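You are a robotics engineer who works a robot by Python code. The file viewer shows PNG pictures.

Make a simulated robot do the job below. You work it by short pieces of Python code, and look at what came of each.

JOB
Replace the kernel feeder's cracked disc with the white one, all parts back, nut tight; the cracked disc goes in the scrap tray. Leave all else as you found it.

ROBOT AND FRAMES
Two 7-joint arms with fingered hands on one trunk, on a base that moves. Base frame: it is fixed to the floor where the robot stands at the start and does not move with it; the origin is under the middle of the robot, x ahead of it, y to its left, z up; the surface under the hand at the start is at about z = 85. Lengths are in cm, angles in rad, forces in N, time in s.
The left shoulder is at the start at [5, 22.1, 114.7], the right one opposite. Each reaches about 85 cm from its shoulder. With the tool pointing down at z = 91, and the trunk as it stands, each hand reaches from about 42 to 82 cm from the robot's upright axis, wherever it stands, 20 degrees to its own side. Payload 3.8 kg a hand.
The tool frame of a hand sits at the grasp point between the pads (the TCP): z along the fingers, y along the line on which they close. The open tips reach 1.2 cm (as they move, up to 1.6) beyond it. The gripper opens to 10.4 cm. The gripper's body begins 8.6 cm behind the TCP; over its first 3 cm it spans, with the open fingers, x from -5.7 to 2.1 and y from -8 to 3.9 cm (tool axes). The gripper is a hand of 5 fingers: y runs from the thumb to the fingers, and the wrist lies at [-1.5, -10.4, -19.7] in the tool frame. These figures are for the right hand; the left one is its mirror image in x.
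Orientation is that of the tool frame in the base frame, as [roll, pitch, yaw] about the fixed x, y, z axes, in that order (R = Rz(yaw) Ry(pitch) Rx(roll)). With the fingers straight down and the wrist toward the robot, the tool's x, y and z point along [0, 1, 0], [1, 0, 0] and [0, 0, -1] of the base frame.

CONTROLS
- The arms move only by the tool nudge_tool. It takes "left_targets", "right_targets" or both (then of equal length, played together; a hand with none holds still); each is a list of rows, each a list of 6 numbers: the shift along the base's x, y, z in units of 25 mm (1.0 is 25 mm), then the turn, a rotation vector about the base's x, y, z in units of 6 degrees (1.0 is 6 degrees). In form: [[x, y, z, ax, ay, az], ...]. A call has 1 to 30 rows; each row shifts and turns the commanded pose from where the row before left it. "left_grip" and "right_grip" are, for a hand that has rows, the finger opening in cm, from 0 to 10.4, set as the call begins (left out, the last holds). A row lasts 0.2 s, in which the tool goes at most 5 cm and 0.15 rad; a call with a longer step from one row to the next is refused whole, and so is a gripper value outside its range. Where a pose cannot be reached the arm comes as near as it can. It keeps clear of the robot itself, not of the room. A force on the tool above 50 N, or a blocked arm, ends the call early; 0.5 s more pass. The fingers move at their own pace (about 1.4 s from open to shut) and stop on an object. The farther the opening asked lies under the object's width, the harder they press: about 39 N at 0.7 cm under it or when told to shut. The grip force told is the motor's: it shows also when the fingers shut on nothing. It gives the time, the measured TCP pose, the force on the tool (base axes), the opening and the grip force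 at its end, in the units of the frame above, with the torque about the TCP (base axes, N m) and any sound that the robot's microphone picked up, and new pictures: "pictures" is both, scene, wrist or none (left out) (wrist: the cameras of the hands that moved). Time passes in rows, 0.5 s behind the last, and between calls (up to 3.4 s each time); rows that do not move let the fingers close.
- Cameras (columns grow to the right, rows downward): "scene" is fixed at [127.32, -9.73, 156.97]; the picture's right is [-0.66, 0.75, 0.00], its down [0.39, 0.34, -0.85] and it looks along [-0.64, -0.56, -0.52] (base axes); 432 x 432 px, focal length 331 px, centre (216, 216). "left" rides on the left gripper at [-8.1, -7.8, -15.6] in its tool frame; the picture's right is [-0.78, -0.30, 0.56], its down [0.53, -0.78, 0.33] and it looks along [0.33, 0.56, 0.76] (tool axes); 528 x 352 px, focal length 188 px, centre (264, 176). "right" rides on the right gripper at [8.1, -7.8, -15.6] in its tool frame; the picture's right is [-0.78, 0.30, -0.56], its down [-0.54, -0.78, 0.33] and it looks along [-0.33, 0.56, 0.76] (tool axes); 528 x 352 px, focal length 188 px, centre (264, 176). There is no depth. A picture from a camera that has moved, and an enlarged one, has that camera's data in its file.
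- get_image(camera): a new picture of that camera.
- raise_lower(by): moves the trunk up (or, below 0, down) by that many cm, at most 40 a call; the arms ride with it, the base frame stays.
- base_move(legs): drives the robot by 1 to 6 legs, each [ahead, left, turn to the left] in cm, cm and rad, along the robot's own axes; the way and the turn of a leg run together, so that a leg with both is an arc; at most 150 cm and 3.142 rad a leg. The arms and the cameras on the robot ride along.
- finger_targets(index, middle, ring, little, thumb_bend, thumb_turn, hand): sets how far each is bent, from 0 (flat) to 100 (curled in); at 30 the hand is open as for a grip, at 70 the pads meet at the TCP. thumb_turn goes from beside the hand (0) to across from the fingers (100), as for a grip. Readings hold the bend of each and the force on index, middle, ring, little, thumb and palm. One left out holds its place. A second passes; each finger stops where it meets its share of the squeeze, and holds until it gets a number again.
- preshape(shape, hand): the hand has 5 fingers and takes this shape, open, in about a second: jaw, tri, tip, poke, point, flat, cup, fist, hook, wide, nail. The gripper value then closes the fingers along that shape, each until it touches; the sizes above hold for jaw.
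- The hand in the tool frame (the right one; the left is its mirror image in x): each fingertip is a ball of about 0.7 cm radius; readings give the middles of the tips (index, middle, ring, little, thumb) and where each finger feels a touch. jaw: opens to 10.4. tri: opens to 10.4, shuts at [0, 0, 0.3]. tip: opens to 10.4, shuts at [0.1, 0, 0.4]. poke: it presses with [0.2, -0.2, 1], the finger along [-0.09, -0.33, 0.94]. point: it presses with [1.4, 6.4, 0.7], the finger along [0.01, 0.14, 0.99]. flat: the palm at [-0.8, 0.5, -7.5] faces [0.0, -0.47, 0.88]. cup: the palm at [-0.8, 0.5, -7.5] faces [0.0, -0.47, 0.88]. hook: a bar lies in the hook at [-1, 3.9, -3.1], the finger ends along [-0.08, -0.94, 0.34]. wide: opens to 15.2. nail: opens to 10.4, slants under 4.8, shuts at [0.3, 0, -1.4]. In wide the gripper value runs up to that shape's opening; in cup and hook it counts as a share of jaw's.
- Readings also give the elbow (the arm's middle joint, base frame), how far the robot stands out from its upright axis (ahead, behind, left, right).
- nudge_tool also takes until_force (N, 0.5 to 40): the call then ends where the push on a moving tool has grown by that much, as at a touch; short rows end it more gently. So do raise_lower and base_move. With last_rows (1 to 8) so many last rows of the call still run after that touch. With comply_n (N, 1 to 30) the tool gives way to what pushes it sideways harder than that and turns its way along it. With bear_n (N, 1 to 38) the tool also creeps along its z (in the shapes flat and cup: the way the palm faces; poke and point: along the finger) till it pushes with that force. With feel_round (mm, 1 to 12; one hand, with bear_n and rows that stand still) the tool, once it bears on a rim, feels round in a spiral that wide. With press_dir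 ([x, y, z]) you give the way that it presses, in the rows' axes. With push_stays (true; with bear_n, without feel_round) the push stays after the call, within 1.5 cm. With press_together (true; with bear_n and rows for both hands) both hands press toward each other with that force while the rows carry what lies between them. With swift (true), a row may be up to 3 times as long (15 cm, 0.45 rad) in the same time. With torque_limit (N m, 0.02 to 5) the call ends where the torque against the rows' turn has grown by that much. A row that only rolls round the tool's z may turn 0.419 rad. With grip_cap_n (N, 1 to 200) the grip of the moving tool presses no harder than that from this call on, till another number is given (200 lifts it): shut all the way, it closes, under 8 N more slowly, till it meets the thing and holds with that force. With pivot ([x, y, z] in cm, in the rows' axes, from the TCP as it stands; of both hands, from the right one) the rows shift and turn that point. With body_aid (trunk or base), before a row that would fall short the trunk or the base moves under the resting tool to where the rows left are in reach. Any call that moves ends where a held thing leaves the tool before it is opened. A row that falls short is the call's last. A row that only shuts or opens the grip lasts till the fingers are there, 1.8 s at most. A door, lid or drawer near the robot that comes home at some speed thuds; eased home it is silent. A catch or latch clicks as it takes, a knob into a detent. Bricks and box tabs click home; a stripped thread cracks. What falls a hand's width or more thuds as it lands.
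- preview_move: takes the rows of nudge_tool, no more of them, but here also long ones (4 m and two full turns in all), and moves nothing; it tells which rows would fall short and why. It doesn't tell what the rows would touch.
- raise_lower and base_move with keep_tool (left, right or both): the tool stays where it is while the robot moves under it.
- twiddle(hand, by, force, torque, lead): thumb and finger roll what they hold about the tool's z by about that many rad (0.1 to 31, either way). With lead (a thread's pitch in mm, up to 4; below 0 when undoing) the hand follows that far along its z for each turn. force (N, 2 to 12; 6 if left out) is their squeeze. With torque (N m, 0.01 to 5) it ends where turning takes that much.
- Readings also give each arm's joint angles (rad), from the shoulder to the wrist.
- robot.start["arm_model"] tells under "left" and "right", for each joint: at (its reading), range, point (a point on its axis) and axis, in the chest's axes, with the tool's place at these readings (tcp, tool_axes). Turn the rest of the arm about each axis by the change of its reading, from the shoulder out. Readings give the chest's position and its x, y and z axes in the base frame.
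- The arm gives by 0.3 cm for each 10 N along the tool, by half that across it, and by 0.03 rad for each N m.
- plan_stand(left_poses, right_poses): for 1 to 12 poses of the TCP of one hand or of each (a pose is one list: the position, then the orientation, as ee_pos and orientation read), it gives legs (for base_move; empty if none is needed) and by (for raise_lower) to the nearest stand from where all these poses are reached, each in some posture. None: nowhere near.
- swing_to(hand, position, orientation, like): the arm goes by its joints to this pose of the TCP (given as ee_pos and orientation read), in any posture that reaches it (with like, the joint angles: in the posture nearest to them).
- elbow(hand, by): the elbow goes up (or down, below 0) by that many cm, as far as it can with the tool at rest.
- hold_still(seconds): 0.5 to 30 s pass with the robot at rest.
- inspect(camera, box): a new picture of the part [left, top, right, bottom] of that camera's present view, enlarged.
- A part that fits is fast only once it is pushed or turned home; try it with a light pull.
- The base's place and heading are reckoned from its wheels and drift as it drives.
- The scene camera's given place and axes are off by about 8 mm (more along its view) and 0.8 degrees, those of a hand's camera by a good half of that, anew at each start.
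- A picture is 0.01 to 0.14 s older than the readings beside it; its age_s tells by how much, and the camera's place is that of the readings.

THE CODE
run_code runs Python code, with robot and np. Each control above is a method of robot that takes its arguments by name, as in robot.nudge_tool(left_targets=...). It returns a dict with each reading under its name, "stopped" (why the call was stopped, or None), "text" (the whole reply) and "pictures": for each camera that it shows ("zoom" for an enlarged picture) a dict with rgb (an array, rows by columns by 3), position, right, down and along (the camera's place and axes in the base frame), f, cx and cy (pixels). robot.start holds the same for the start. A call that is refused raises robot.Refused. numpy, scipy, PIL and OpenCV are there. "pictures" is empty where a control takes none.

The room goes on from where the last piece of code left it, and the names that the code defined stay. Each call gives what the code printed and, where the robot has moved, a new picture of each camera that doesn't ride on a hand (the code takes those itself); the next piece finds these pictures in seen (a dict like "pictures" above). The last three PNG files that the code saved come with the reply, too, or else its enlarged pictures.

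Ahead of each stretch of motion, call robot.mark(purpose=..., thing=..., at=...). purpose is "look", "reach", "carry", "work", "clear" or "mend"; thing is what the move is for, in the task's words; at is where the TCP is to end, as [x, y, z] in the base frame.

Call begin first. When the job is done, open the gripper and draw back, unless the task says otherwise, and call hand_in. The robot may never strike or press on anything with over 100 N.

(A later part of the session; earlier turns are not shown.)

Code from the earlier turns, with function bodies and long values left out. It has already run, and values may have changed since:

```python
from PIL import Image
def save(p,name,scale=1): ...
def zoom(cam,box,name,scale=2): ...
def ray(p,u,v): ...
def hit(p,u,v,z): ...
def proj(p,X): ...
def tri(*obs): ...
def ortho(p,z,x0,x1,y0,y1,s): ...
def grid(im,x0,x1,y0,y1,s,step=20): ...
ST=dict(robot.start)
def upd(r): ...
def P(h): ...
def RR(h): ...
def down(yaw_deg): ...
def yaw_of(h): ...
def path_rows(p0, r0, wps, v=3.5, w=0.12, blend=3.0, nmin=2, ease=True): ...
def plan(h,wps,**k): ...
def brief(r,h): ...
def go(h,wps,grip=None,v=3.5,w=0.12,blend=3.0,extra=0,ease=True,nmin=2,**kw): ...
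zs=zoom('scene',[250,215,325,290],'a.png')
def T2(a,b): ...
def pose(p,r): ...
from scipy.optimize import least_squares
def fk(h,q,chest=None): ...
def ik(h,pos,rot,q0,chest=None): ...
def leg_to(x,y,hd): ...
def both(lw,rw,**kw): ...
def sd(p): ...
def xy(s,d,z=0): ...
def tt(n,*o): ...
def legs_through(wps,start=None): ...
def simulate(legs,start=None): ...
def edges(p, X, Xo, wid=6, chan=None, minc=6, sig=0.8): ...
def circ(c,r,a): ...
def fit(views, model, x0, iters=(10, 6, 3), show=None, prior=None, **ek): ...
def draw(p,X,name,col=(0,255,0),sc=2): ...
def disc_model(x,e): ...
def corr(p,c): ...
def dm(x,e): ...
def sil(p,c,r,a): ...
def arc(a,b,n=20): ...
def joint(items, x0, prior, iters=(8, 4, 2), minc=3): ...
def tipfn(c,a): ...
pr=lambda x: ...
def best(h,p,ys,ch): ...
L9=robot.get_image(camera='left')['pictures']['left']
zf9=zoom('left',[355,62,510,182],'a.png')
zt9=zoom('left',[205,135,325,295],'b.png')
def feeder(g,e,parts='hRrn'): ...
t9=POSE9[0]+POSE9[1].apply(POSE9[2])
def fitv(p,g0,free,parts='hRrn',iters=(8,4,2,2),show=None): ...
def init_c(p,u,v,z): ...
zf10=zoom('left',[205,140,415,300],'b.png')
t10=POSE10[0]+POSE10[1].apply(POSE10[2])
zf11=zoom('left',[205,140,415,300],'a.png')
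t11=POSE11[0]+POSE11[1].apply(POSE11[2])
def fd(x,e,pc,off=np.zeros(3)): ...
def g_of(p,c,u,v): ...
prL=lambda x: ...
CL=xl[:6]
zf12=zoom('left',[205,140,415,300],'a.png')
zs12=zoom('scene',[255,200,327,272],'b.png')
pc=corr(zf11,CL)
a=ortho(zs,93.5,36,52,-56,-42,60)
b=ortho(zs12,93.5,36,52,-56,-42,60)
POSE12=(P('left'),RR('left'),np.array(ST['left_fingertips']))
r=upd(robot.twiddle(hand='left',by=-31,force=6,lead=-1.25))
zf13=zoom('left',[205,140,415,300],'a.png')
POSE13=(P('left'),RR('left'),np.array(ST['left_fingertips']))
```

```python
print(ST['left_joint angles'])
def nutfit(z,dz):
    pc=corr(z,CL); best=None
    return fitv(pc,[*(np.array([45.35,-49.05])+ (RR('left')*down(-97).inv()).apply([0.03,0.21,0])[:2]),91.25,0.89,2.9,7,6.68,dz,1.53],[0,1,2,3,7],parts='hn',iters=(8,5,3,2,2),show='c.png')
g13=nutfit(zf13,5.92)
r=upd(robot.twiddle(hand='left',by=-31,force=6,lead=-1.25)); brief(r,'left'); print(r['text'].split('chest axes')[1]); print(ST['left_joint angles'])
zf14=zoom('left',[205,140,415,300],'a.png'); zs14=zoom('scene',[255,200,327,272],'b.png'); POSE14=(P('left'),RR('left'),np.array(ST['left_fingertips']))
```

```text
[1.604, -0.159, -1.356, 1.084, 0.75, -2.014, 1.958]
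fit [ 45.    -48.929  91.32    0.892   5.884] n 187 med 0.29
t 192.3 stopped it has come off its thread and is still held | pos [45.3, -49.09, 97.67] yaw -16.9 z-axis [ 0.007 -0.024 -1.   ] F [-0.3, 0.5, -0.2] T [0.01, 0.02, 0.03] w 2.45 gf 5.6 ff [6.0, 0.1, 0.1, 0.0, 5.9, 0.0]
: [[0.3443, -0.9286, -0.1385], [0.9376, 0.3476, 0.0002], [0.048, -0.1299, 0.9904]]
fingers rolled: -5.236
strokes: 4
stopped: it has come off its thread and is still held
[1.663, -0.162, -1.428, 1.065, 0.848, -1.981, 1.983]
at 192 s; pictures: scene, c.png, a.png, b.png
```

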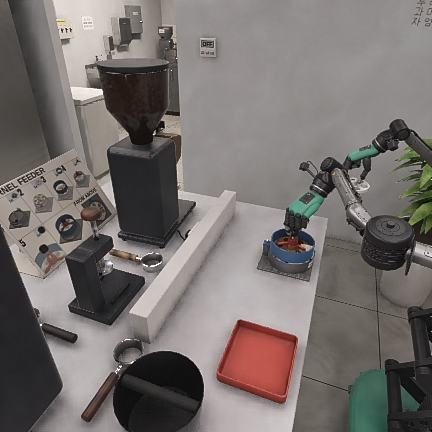

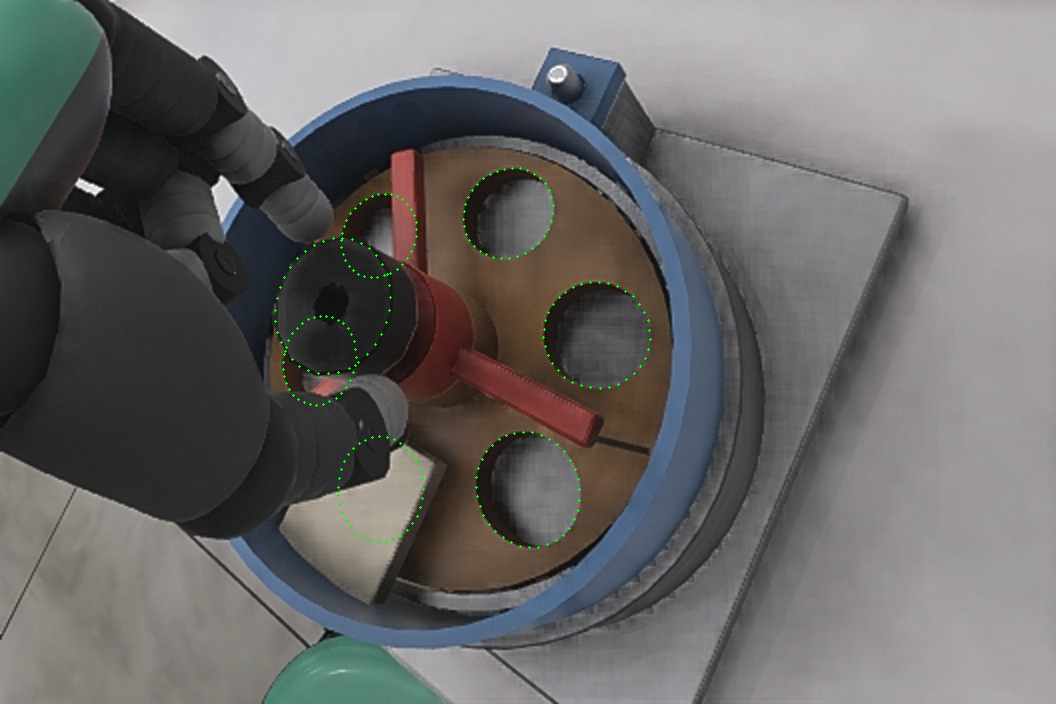

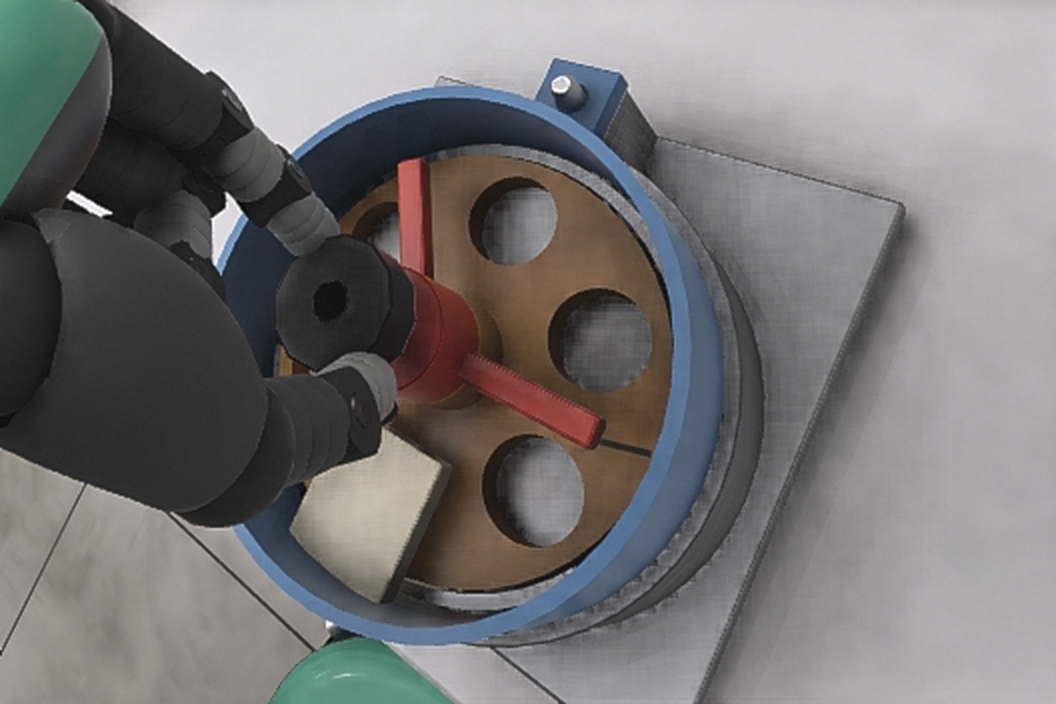

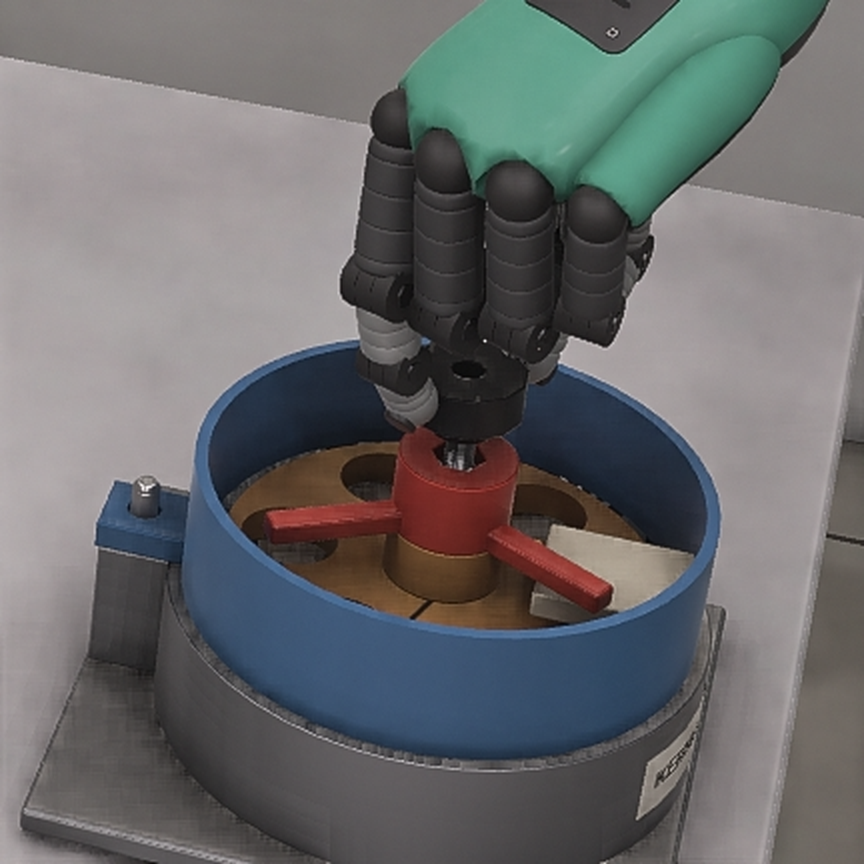

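```python
pc=corr(zt9,CL)
for n,(u,v) in dict(a=(646,276),b=(815,492),c=(585,668)).items(): X=hit(pc,u/2,v/2,87.4); print(n,X.round(1),sd(X))
pc=corr(L9,CL); print('beam',sd(hit(pc,600/2,250/2,85)),'edge',sd(hit(pc,700/2,500/2,85)))
NUT=xy(52,76)
p=P('left')
wp=[(p+[0,0,3.2],down(-22)),(np.r_[0.5*(p[:2]+NUT[:2]),100],down(-55)),(NUT+[0,0,91],down(-85)),(NUT+[0,0,87.4],None)]
print(NUT,robot.preview_move(left_targets=plan('left',wp,v=3))['text'][:200])
robot.mark(purpose='carry',thing='nut',at=[float(NUT[0]),float(NUT[1]),86.2])
r=go('left',wp,v=3,blend=2)
zn=zoom('left',[205,140,415,300],'a.png')
```

```text
a [ 78.8 -44.8  87.4] [58.1 69.6 87.4]
b [ 72.8 -30.4  87.4] [57.5 53.9 87.4]
c [ 88.2 -24.4  87.4] [74.  53.7 87.4]
beam [42.1 89.1 85. ] edge [54.8 51.5 85. ]
[ 75.32271482 -52.97630256   0.        ] every row is in reach
left fingertips at the last pose, as now bent (base frame): [[75.5, -54.9, 87.1], [76.2, -52.6, 93.4], [77.8, -52.3, 94.0], [79.0, -52.0, 94.6], [75.2, -50.8, 87.2]]
t 195.9 stopped None | pos [75.36, -52.89, 87.41] yaw -84.7 z-axis [ 0.003  0.001 -1.   ] F [-0.8, 0.4, -1.1] T [-0.04, -0.01, 0.01] w 2.82 gf 39.3 ff [29.0, 0.0, 0.1, 0.0, 29.1, 0.0]
at 196 s; pictures: scene, a.png
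```

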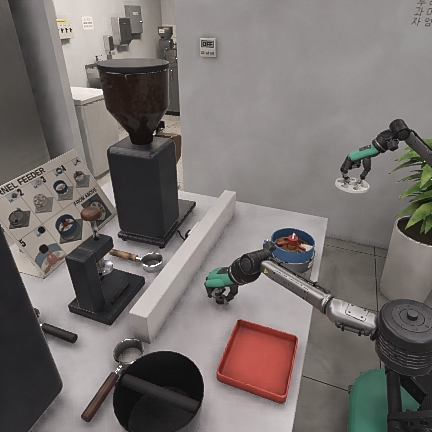

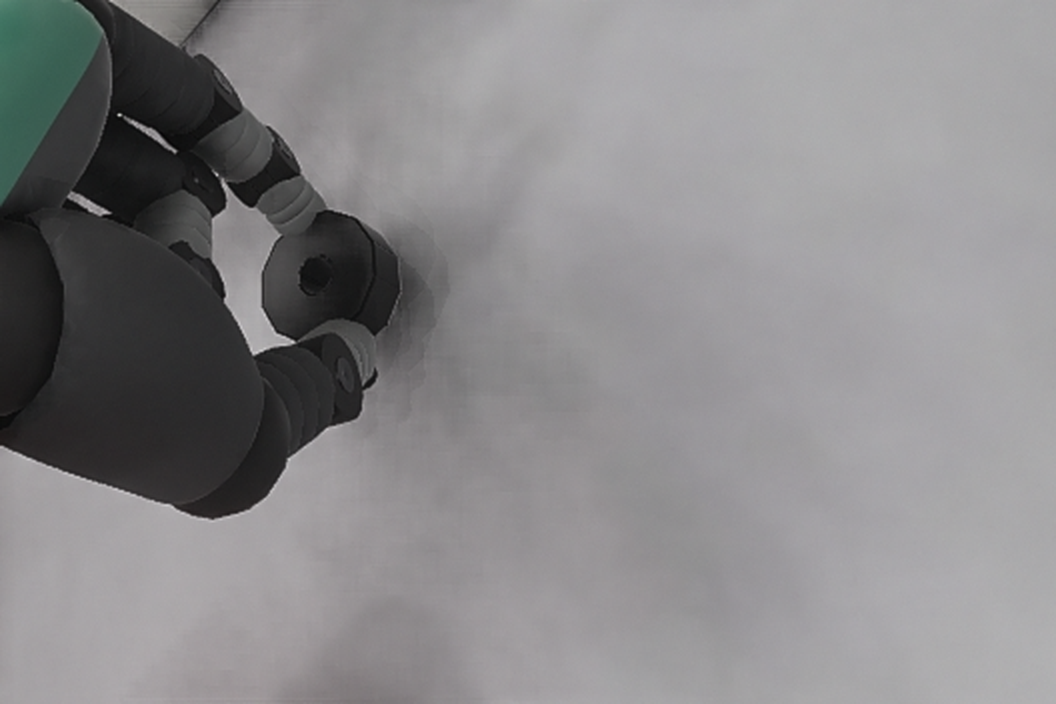

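```python
print(ST['left_fingertips'])
r=upd(robot.nudge_tool(left_targets=[[0,0,-0.1,0,0,0]]*8,until_force=2.5)); brief(r,'left'); print(r['left_fingertips'])
zn=zoom('left',[205,140,415,300],'a.png'); POSEN=(P('left'),RR('left'),np.array(ST['left_fingertips']))
z=zoom('scene',[190,260,262,332],'b.png')
```

```text
[[0.1, 2.54, 0.33], [0.93, -0.16, -5.89], [2.48, -0.42, -6.53], [3.65, -0.49, -7.1], [0.2, -1.31, 0.12]]
t 197.4 stopped stopped in row 5 (left hand): the force on the tool changed by as much as was asked; the commanded pose now lies on the row's line, as far along as the tool got | pos [75.29, -53.03, 86.67] yaw -84.7 z-axis [ 0.003  0.001 -1.   ] F [0.7, 0.6, 1.0] T [0.01, 0.03, -0.03] w 2.82 gf 38.4 ff [29.3, 0.0, 0.1, 0.0, 29.4, 0.0]
[[0.0, 2.49, 0.21], [0.93, -0.16, -5.89], [2.48, -0.42, -6.53], [3.65, -0.49, -7.1], [0.14, -1.39, 0.18]]
at 197 s; pictures: scene, a.png, b.png
```

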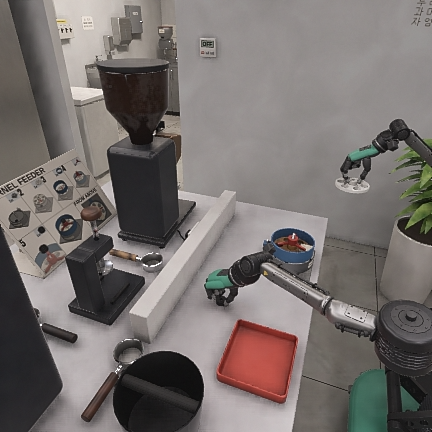

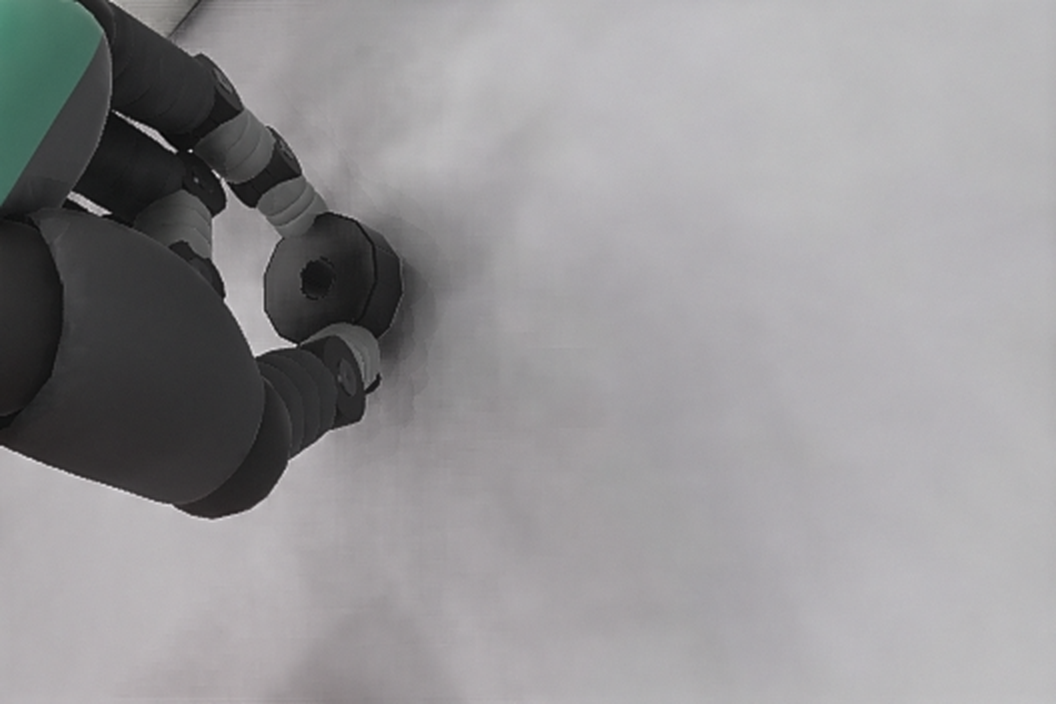

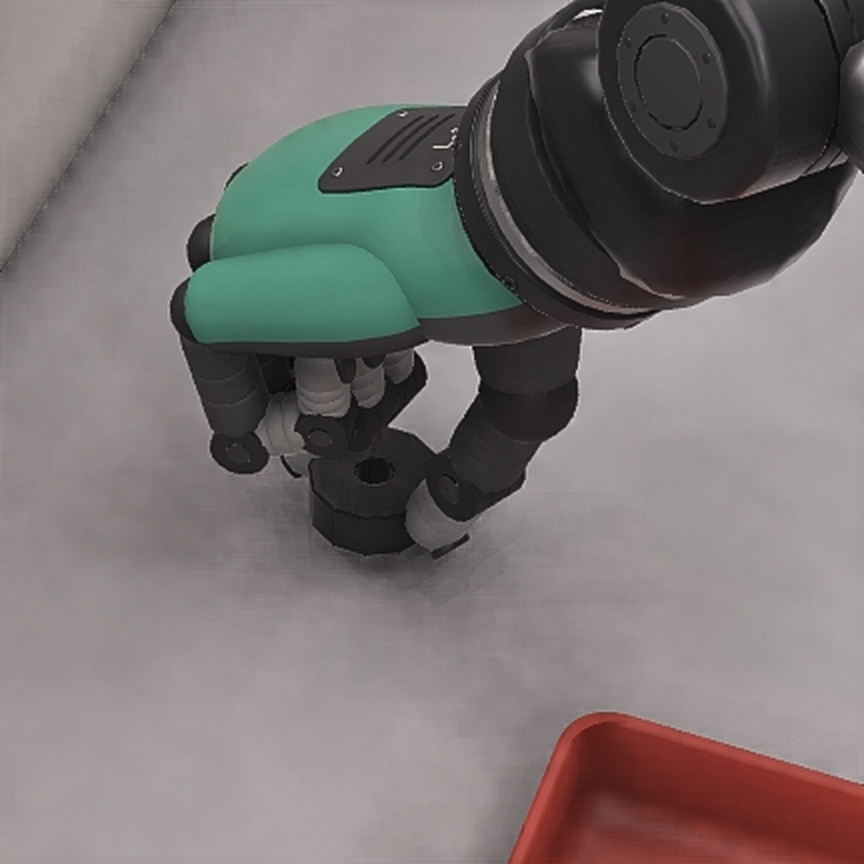

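```python
robot.mark(purpose='clear',thing='nut',at=[75.3,-53.0,92])
p=P('left')
rows=[[0]*6]*3+plan('left',[(p+[0,0,5.5],None)],v=2.2)
r=upd(robot.nudge_tool(left_targets=rows,left_grip=5.2)); brief(r,'left')
zn2=zoom('left',[235,160,365,270],'a.png'); POSEN2=(P('left'),RR('left'),np.array(ST['left_fingertips']))
z=zoom('scene',[190,260,262,332],'b.png')
zs15=zoom('scene',[255,215,327,287],'c.png')
```

```text
t 200.2 stopped None | pos [75.36, -52.88, 92.19] yaw -84.7 z-axis [ 0.003  0.001 -1.   ] F [-0.5, 0.3, -0.3] T [-0.01, 0.0, 0.04] w 5.27 gf 0.1 ff [0.0, 0.0, 0.0, 0.0, 0.0, 0.1]
at 200 s; pictures: scene, a.png, b.png, c.png
```

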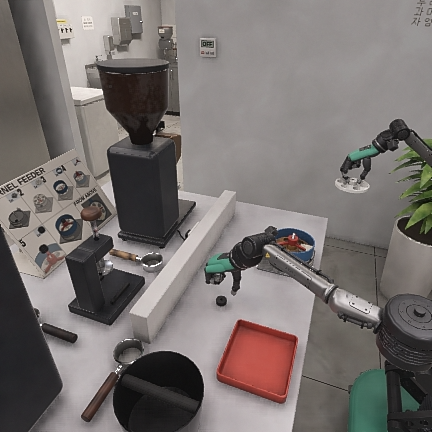

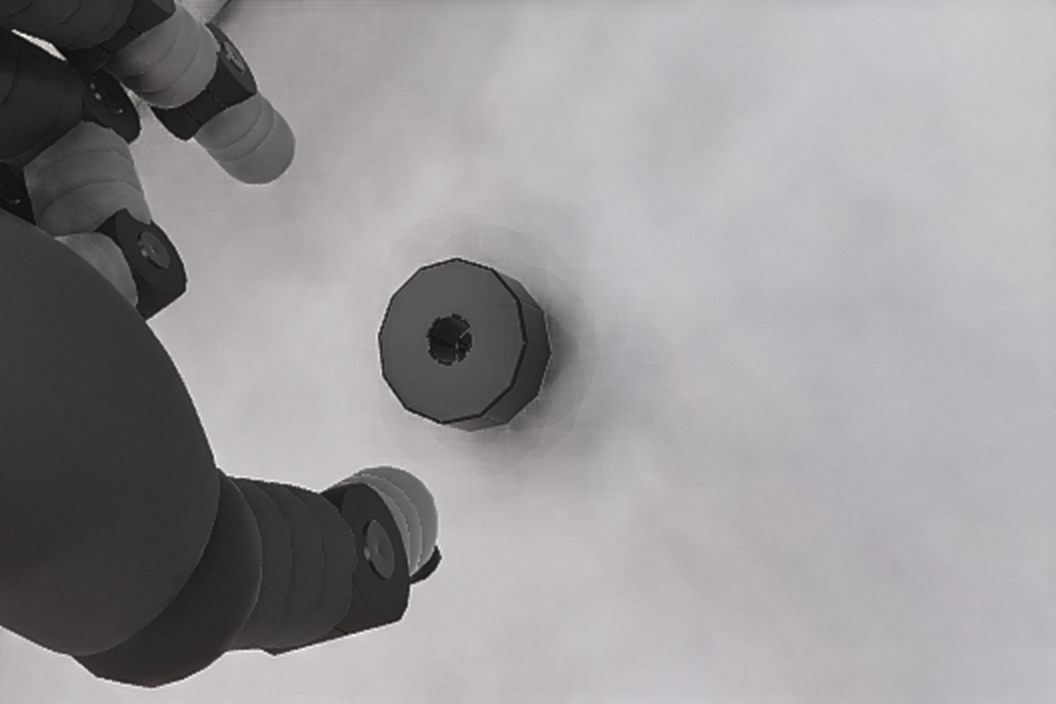

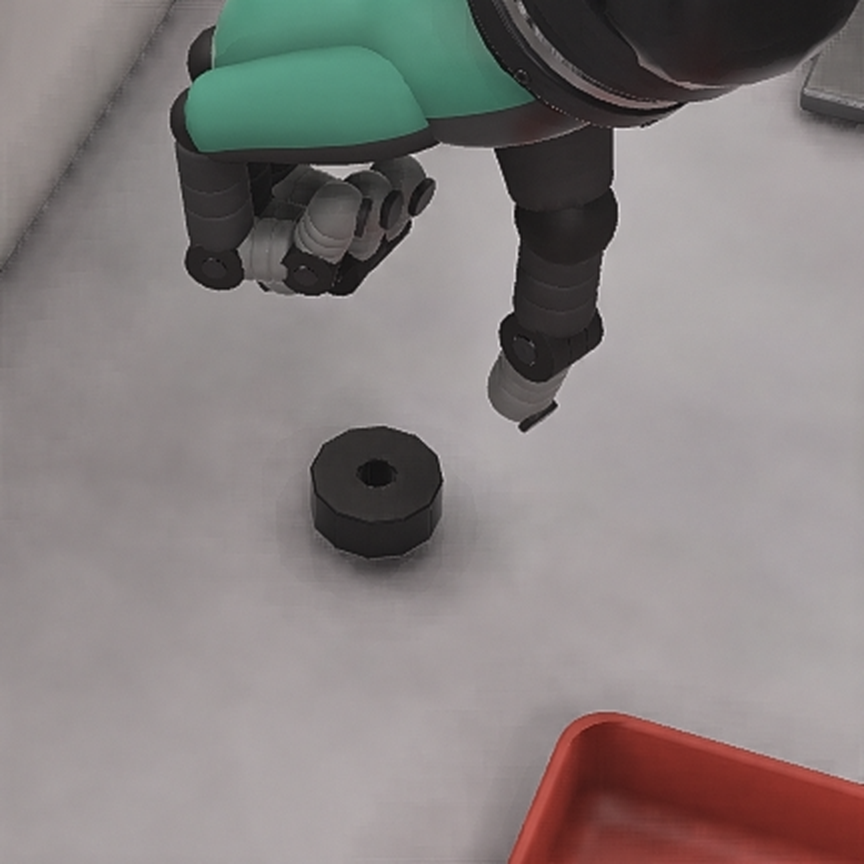

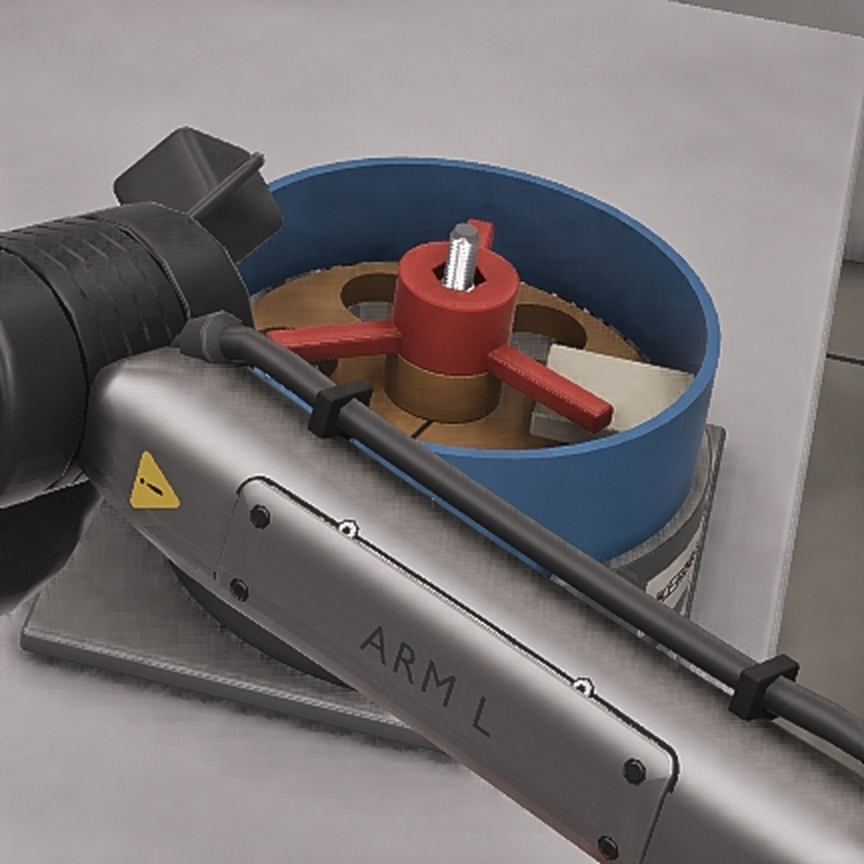

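```python
t12=POSE12[0]+POSE12[1].apply(POSE12[2]); t13=POSE13[0]+POSE13[1].apply(POSE13[2]); tN=POSEN2[0]+POSEN2[1].apply(POSEN2[2])
views=[zf9,zf10,zf11,zf12,zf13,zf14]
G0=[45.35,-48.95,91.25,0.892,2.9,7,6.68,5.6,1.53]
gs=[]
for z_,c_ in zip(views,[(45.25,-48.75),(45.33,-48.85),(45.38,-48.86),(45.19,-48.93),(45.0,-48.93),(45.05,-48.95)]):
    gs.append(fitv(corr(z_,CL),[*c_]+G0[2:],[0,1,2,3],parts='h',iters=(6,4,2,2)))
def hv(i): 
    return lambda x,e,pc: x[7:10]+x[12+3*i:15+3*i]+(feeder(np.r_[0,0,0,x[10],G0[4:]],e,'h'))*x[11]
itemsL=[(zt9,tipfn(t9[0],arc(-50,80)),0.1),(zt9,tipfn(t9[1],arc(-10,120)),0.1),(zt9,tipfn(t9[2],arc(-30,110)),0.1)]
for z_,t_ in [(zf10,t10),(zf11,t11),(zf12,t12),(zf13,t13),(zn2,tN)]:
    itemsL+=[(z_,tipfn(t_[0],arc(-10,130)),0.12),(z_,tipfn(t_[4],arc(-90,0,12)),0.12)]
itemsL+=[(z_,hv(i),0.15) for i,z_ in enumerate(views)]
m=np.mean([g[:3] for g in gs],0)
xl=joint(itemsL,np.r_[CL,0.7,m,0.892,1,np.concatenate([g[:3]-m for g in gs])],lambda x: np.r_[x[:3]/0.3,x[3:6]/0.005,(x[6]-0.7)/0.03,(x[11]-1)/0.015,x[12:]/0.05],iters=(3,3,2,2))
CL2=xl[:6]; print('axis',xl[7:11].round(3))
```

```text
fit [ 45.328 -48.849  91.341   0.89 ] n 142 med 0.21
fit [ 45.35  -48.861  91.294   0.894] n 139 med 0.22
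fit [ 45.382 -48.853  91.208   0.891] n 136 med 0.23
fit [ 45.187 -48.932  91.244   0.893] n 145 med 0.19
fit [ 45.001 -48.932  91.321   0.891] n 156 med 0.22
fit [ 45.125 -48.816  91.117   0.895] n 148 med 0.17
[-8.69000e-02  1.10500e-01  6.77000e-02 -2.40000e-03 -3.00000e-04
  4.20000e-03  6.98700e-01  4.52358e+01 -4.90638e+01  9.12812e+01
  8.90000e-01  9.98400e-01 -2.60000e-03 -9.30000e-03  7.20000e-03
 -3.00000e-04 -1.00000e-03  7.00000e-04  4.60000e-03  2.03000e-02
 -1.07000e-02  1.85000e-02 -2.98000e-02  9.00000e-03 -2.51000e-02
 -6.30000e-03 -7.10000e-03  4.90000e-03  2.62000e-02  1.00000e-03]
[(13, np.float64(0.6)), (6, np.float64(1.12)), (9, np.float64(0.75)), (2, np.float64(1.46)), (7, np.float64(0.92)), (17, np.float64(0.7)), (5, np.float64(0.72)), (16, np.float64(0.81)), (3, np.float64(0.08)), (12, np.float64(0.32)), (10, np.float64(1.02)), (1, np.float64(0.78)), (5, np.float64(1.45)), (147, np.float64(0.32)), (142, np.float64(0.26)), (134, np.float64(0.39)), (154, np.float64(0.61)), (158, np.float64(0.37)), (146, np.float64(0.59))]
axis [ 45.236 -49.064  91.281   0.89 ]
at 200 s; pictures: none, as the robot has not moved
```

```python
CL=CL2; AX=np.array([45.31,-49.07,0])
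robot.mark(purpose='reach',thing='agitator (red)',at=[45.31,-49.07,94.85])
r=upd(robot.preshape(shape='tri',hand='left'))
p=P('left')
wp=[(np.r_[p[:2]*0.7+AX[:2]*0.3,100.5],down(-83)),(AX+[0,0,101.5],down(-79)),(AX+[0,0,98.3],None)]
r=go('left',wp,grip=4.6,v=3.5,blend=2); print(r['left_fingertips'])
za1=zoom('left',[205,140,415,300],'a.png'); POSEA1=(P('left'),RR('left'),np.array(ST['left_fingertips']))
za1b=zoom('left',[255,175,345,255],'b.png')
zs16=zoom('scene',[255,200,327,272],'c.png')
```

```text
t 204.0 stopped None | pos [45.39, -49.08, 98.47] yaw -79.2 z-axis [-0.005  0.006 -1.   ] F [0.7, -0.1, -0.4] T [0.02, 0.02, 0.01] w 4.5 gf 0.1 ff [0.0, 0.0, 0.0, 0.1, 0.0, 0.0]
[[-0.79, 3.01, 0.41], [0.81, 3.01, 0.39], [2.54, -0.74, -5.55], [3.73, -0.81, -6.23], [0.03, -3.1, 0.28]]
at 204 s; pictures: scene, a.png, b.png, c.png
```

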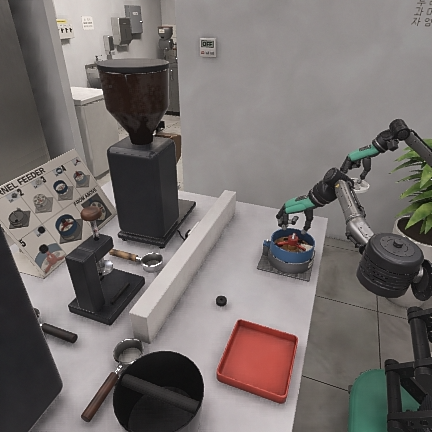

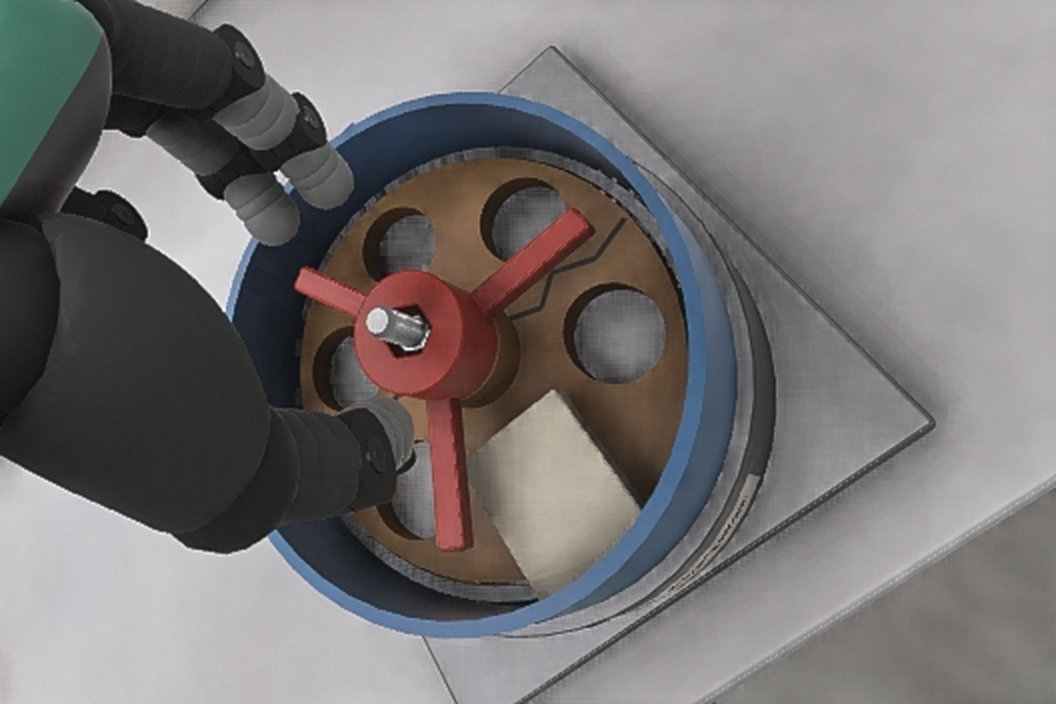

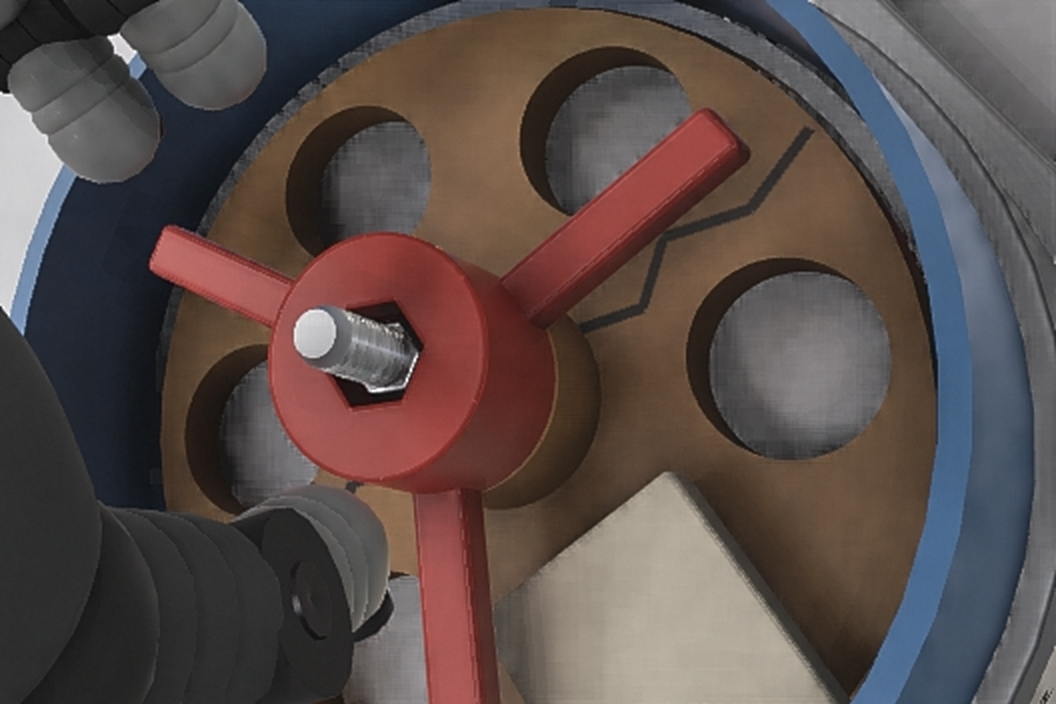

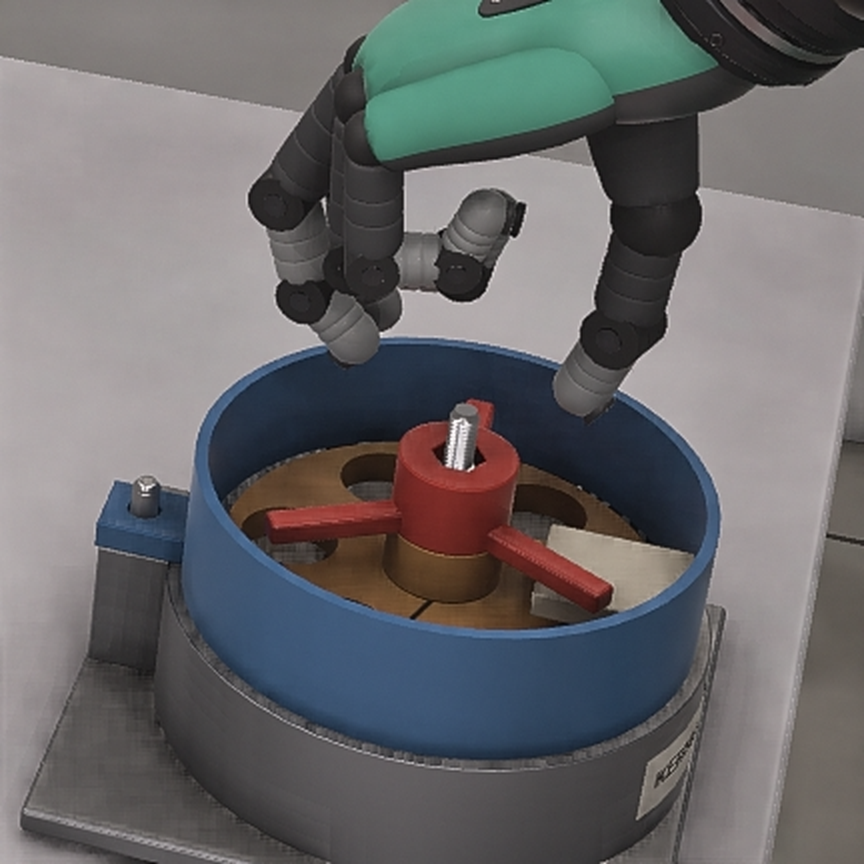

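```python
pc=corr(za1,CL); gA1=fitv(pc,[45.27,-49.05,91.25,0.891,2.9,7,6.68,3.65,1.56],[0,1,2,3,7,8],parts='hn',iters=(8,5,3,2,2),show='a.png')
pb=corr(za1b,CL)
def onaxis(p,u,v,c):
    o,d=ray(p,u/2,v/2); t=((c[:2]-o[:2])@d[:2])/(d[:2]@d[:2]); X=o+d*t; return X.round(2)
print('stud top',onaxis(pb,315,333,gA1[:3]))
ztop=gA1[2]+gA1[7]
Image.fromarray(grid(ortho(pb,ztop,gA1[0]-2,gA1[0]+2,gA1[1]-2,gA1[1]+2,200),gA1[0]-2,gA1[0]+2,gA1[1]-2,gA1[1]+2,200,0.5)).save('b.png')
# arms: three tips at the same height and radius
tipsA=[(578,218),(302,279),(450,546)]
s=least_squares(lambda x: np.concatenate([proj(pc,[gA1[0]+x[0]*np.cos(x[1]+k),gA1[1]+x[0]*np.sin(x[1]+k),x[2]])*2-np.array(t) for k,t in zip([np.radians(120),np.radians(240),0],tipsA)]),[5.2,np.radians(83),93.5]); print(s.x,np.degrees(s.x[1]),s.fun.round(1))
```

```text
fit [ 45.306 -49.179  91.293   0.889   3.791   1.579] n 185 med 0.23
stud top [ 45.31 -49.17  96.54]
[ 5.06684223  1.42059942 93.49546535] 81.39435105245754 [ 0.3  0.3 -0.9 -0.8  0.8 -0.8]
at 204 s; pictures: a.png, b.png
```

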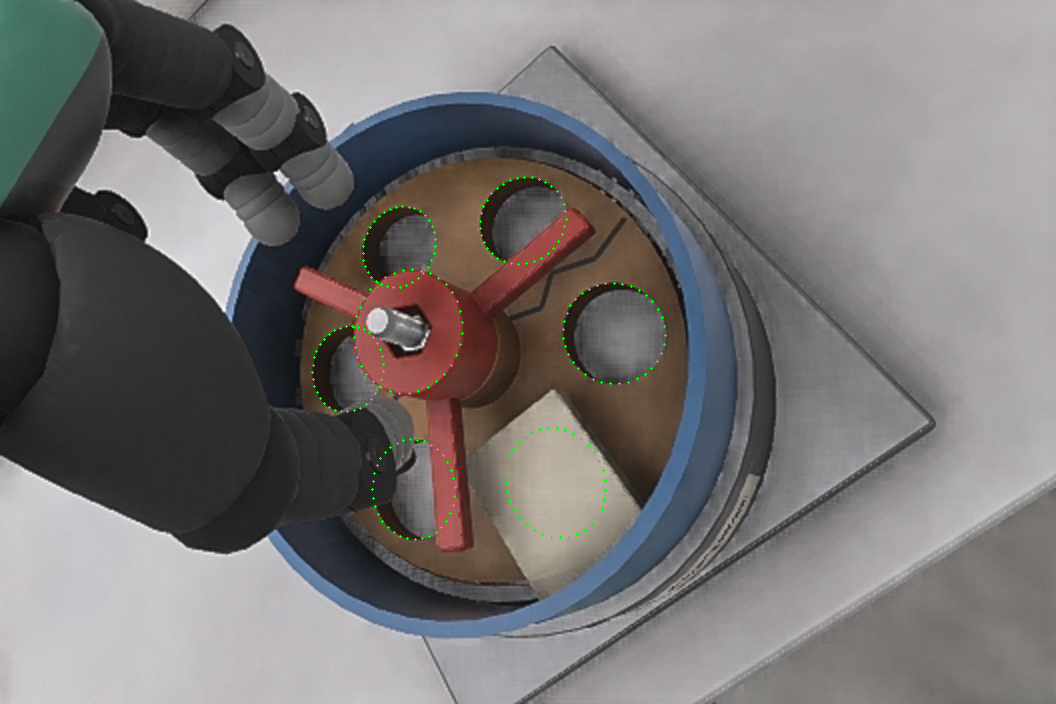

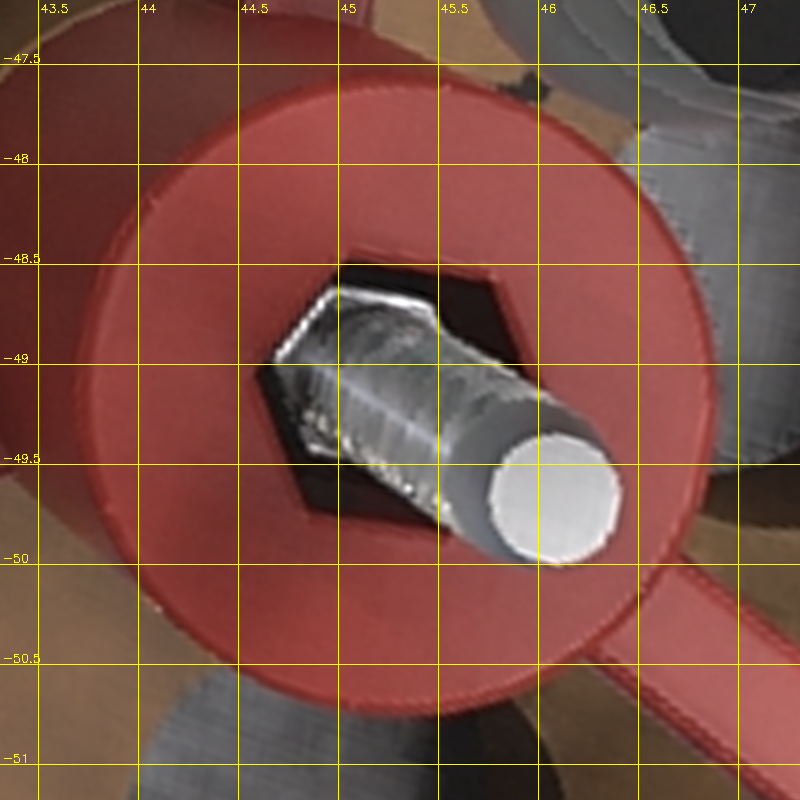

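```python
AX=np.array([45.31,-49.11,0])
r=go('left',[(AX+[0,0,94.85],down(-79))],v=1.5,until_force=5)
r=upd(robot.nudge_tool(left_targets=[[0]*6]*4,left_grip=0,grip_cap_n=18)); brief(r,'left'); print(r['left_fingertips'],r.get('left_mean force'))
za2=zoom('left',[205,140,415,300],'a.png'); POSEA2=(P('left'),RR('left'),np.array(ST['left_fingertips']))
```

```text
t 206.4 stopped None | pos [45.29, -49.04, 94.78] yaw -79.2 z-axis [ 0.001 -0.001 -1.   ] F [-0.2, 0.1, -0.2] T [-0.01, -0.01, -0.02] w 4.5 gf 0.0 ff [0.0, 0.1, 0.0, 0.0, 0.0, 0.1]
t 208.3 stopped None | pos [45.28, -49.04, 94.78] yaw -79.2 z-axis [ 0.001 -0.001 -1.   ] F [-0.2, -0.2, 0.0] T [-0.01, 0.04, -0.01] w 2.38 gf 12.6 ff [6.2, 6.1, 0.1, 0.0, 10.8, 0.0]
[[-0.89, 1.69, 0.41], [0.79, 1.84, 0.4], [2.47, -0.72, -5.99], [3.62, -0.68, -6.46], [0.0, -2.26, 0.35]] [-0.04, -0.31, 0.14]
at 208 s; pictures: scene, a.png
```

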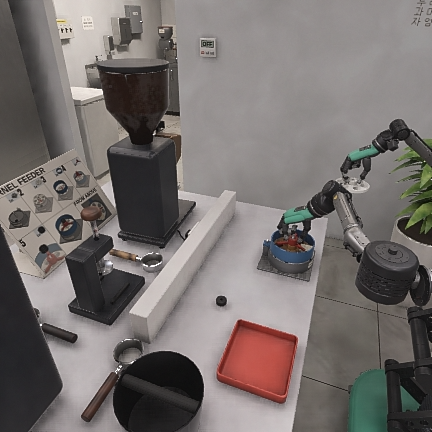

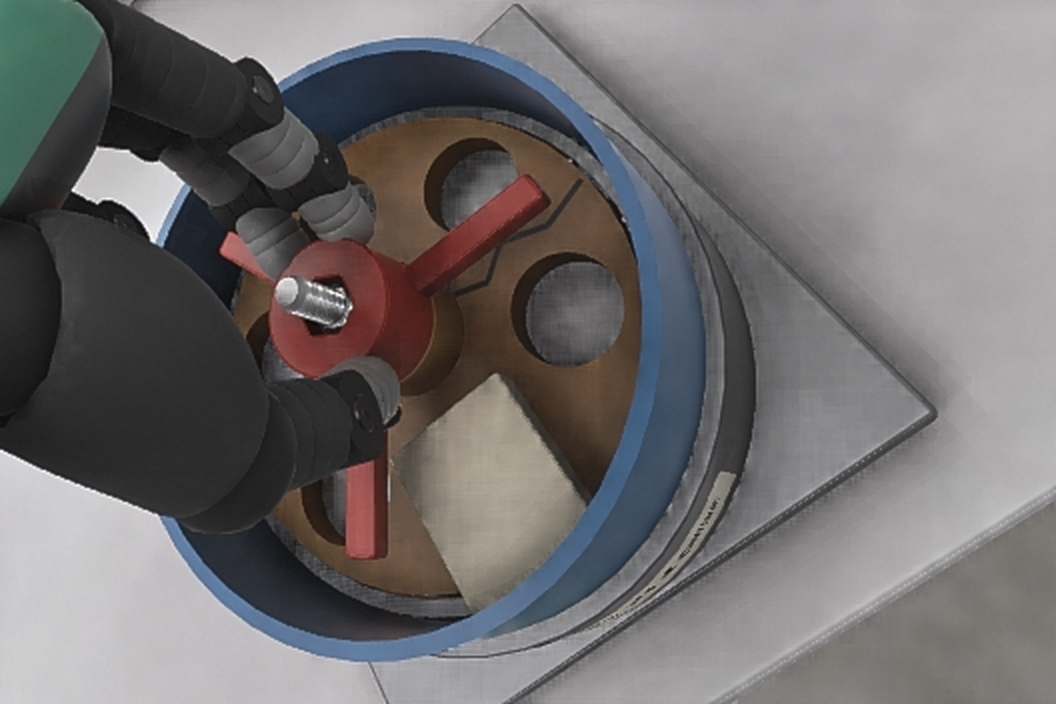

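```python
AG=xy(41,77.5)
robot.mark(purpose='carry',thing='agitator (red)',at=[float(AG[0]),float(AG[1]),87.0])
p=P('left')
r=go('left',[(p+[0,0,4.6],None)],v=1.0,until_force=10)
za3=zoom('left',[205,140,415,300],'a.png'); POSEA3=(P('left'),RR('left'),np.array(ST['left_fingertips']))
if r['stopped'] is None:
    p=P('left')
    wp=[(p+[1,-0.5,1.5],None),(np.r_[p[:2]*0.3+AG[:2]*0.7,100],down(-79)),(AG+[0,0,93],None),(AG+[0,0,87.8],None)]
    print(robot.preview_move(left_targets=plan('left',wp,v=3))['text'][:100])
    r=go('left',wp,v=3,blend=2)
    r=upd(robot.nudge_tool(left_targets=[[0,0,-0.1,0,0,0]]*8,until_force=3)); brief(r,'left')
    za4=zoom('left',[205,140,415,300],'b.png'); POSEA4=(P('left'),RR('left'),np.array(ST['left_fingertips']))
```

```text
t 210.7 stopped None | pos [45.22, -49.02, 99.45] yaw -79.3 z-axis [ 0.001 -0.001 -1.   ] F [0.8, -0.4, -0.1] T [-0.01, -0.02, 0.0] w 2.45 gf 12.8 ff [6.0, 5.8, 0.1, 0.1, 11.4, 0.1]
every row is in reach
left fingertips at the last pose, as now bent (base frame): [[65.0, -60.0, 87.
t 213.6 stopped None | pos [65.57, -58.4, 87.7] yaw -78.8 z-axis [ 0.001 -0.002 -1.   ] F [0.0, -0.4, 0.0] T [0.0, -0.01, 0.01] w 2.41 gf 12.5 ff [6.3, 6.3, 0.1, 0.0, 11.6, 0.0]
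t 215.1 stopped stopped in row 5 (left hand): the force on the tool changed by as much as was asked; the commanded pose now lies on the row's line, as far along as the tool got | pos [65.5, -58.31, 87.22] yaw -78.7 z-axis [ 0.002 -0.004 -1.   ] F [0.0, 0.7, 1.4] T [-0.02, -0.03, -0.01] w 2.3 gf 17.0 ff [7.7, 7.3, 0.0, 0.0, 15.0, 0.0]
at 215 s; pictures: scene, a.png, b.png
```

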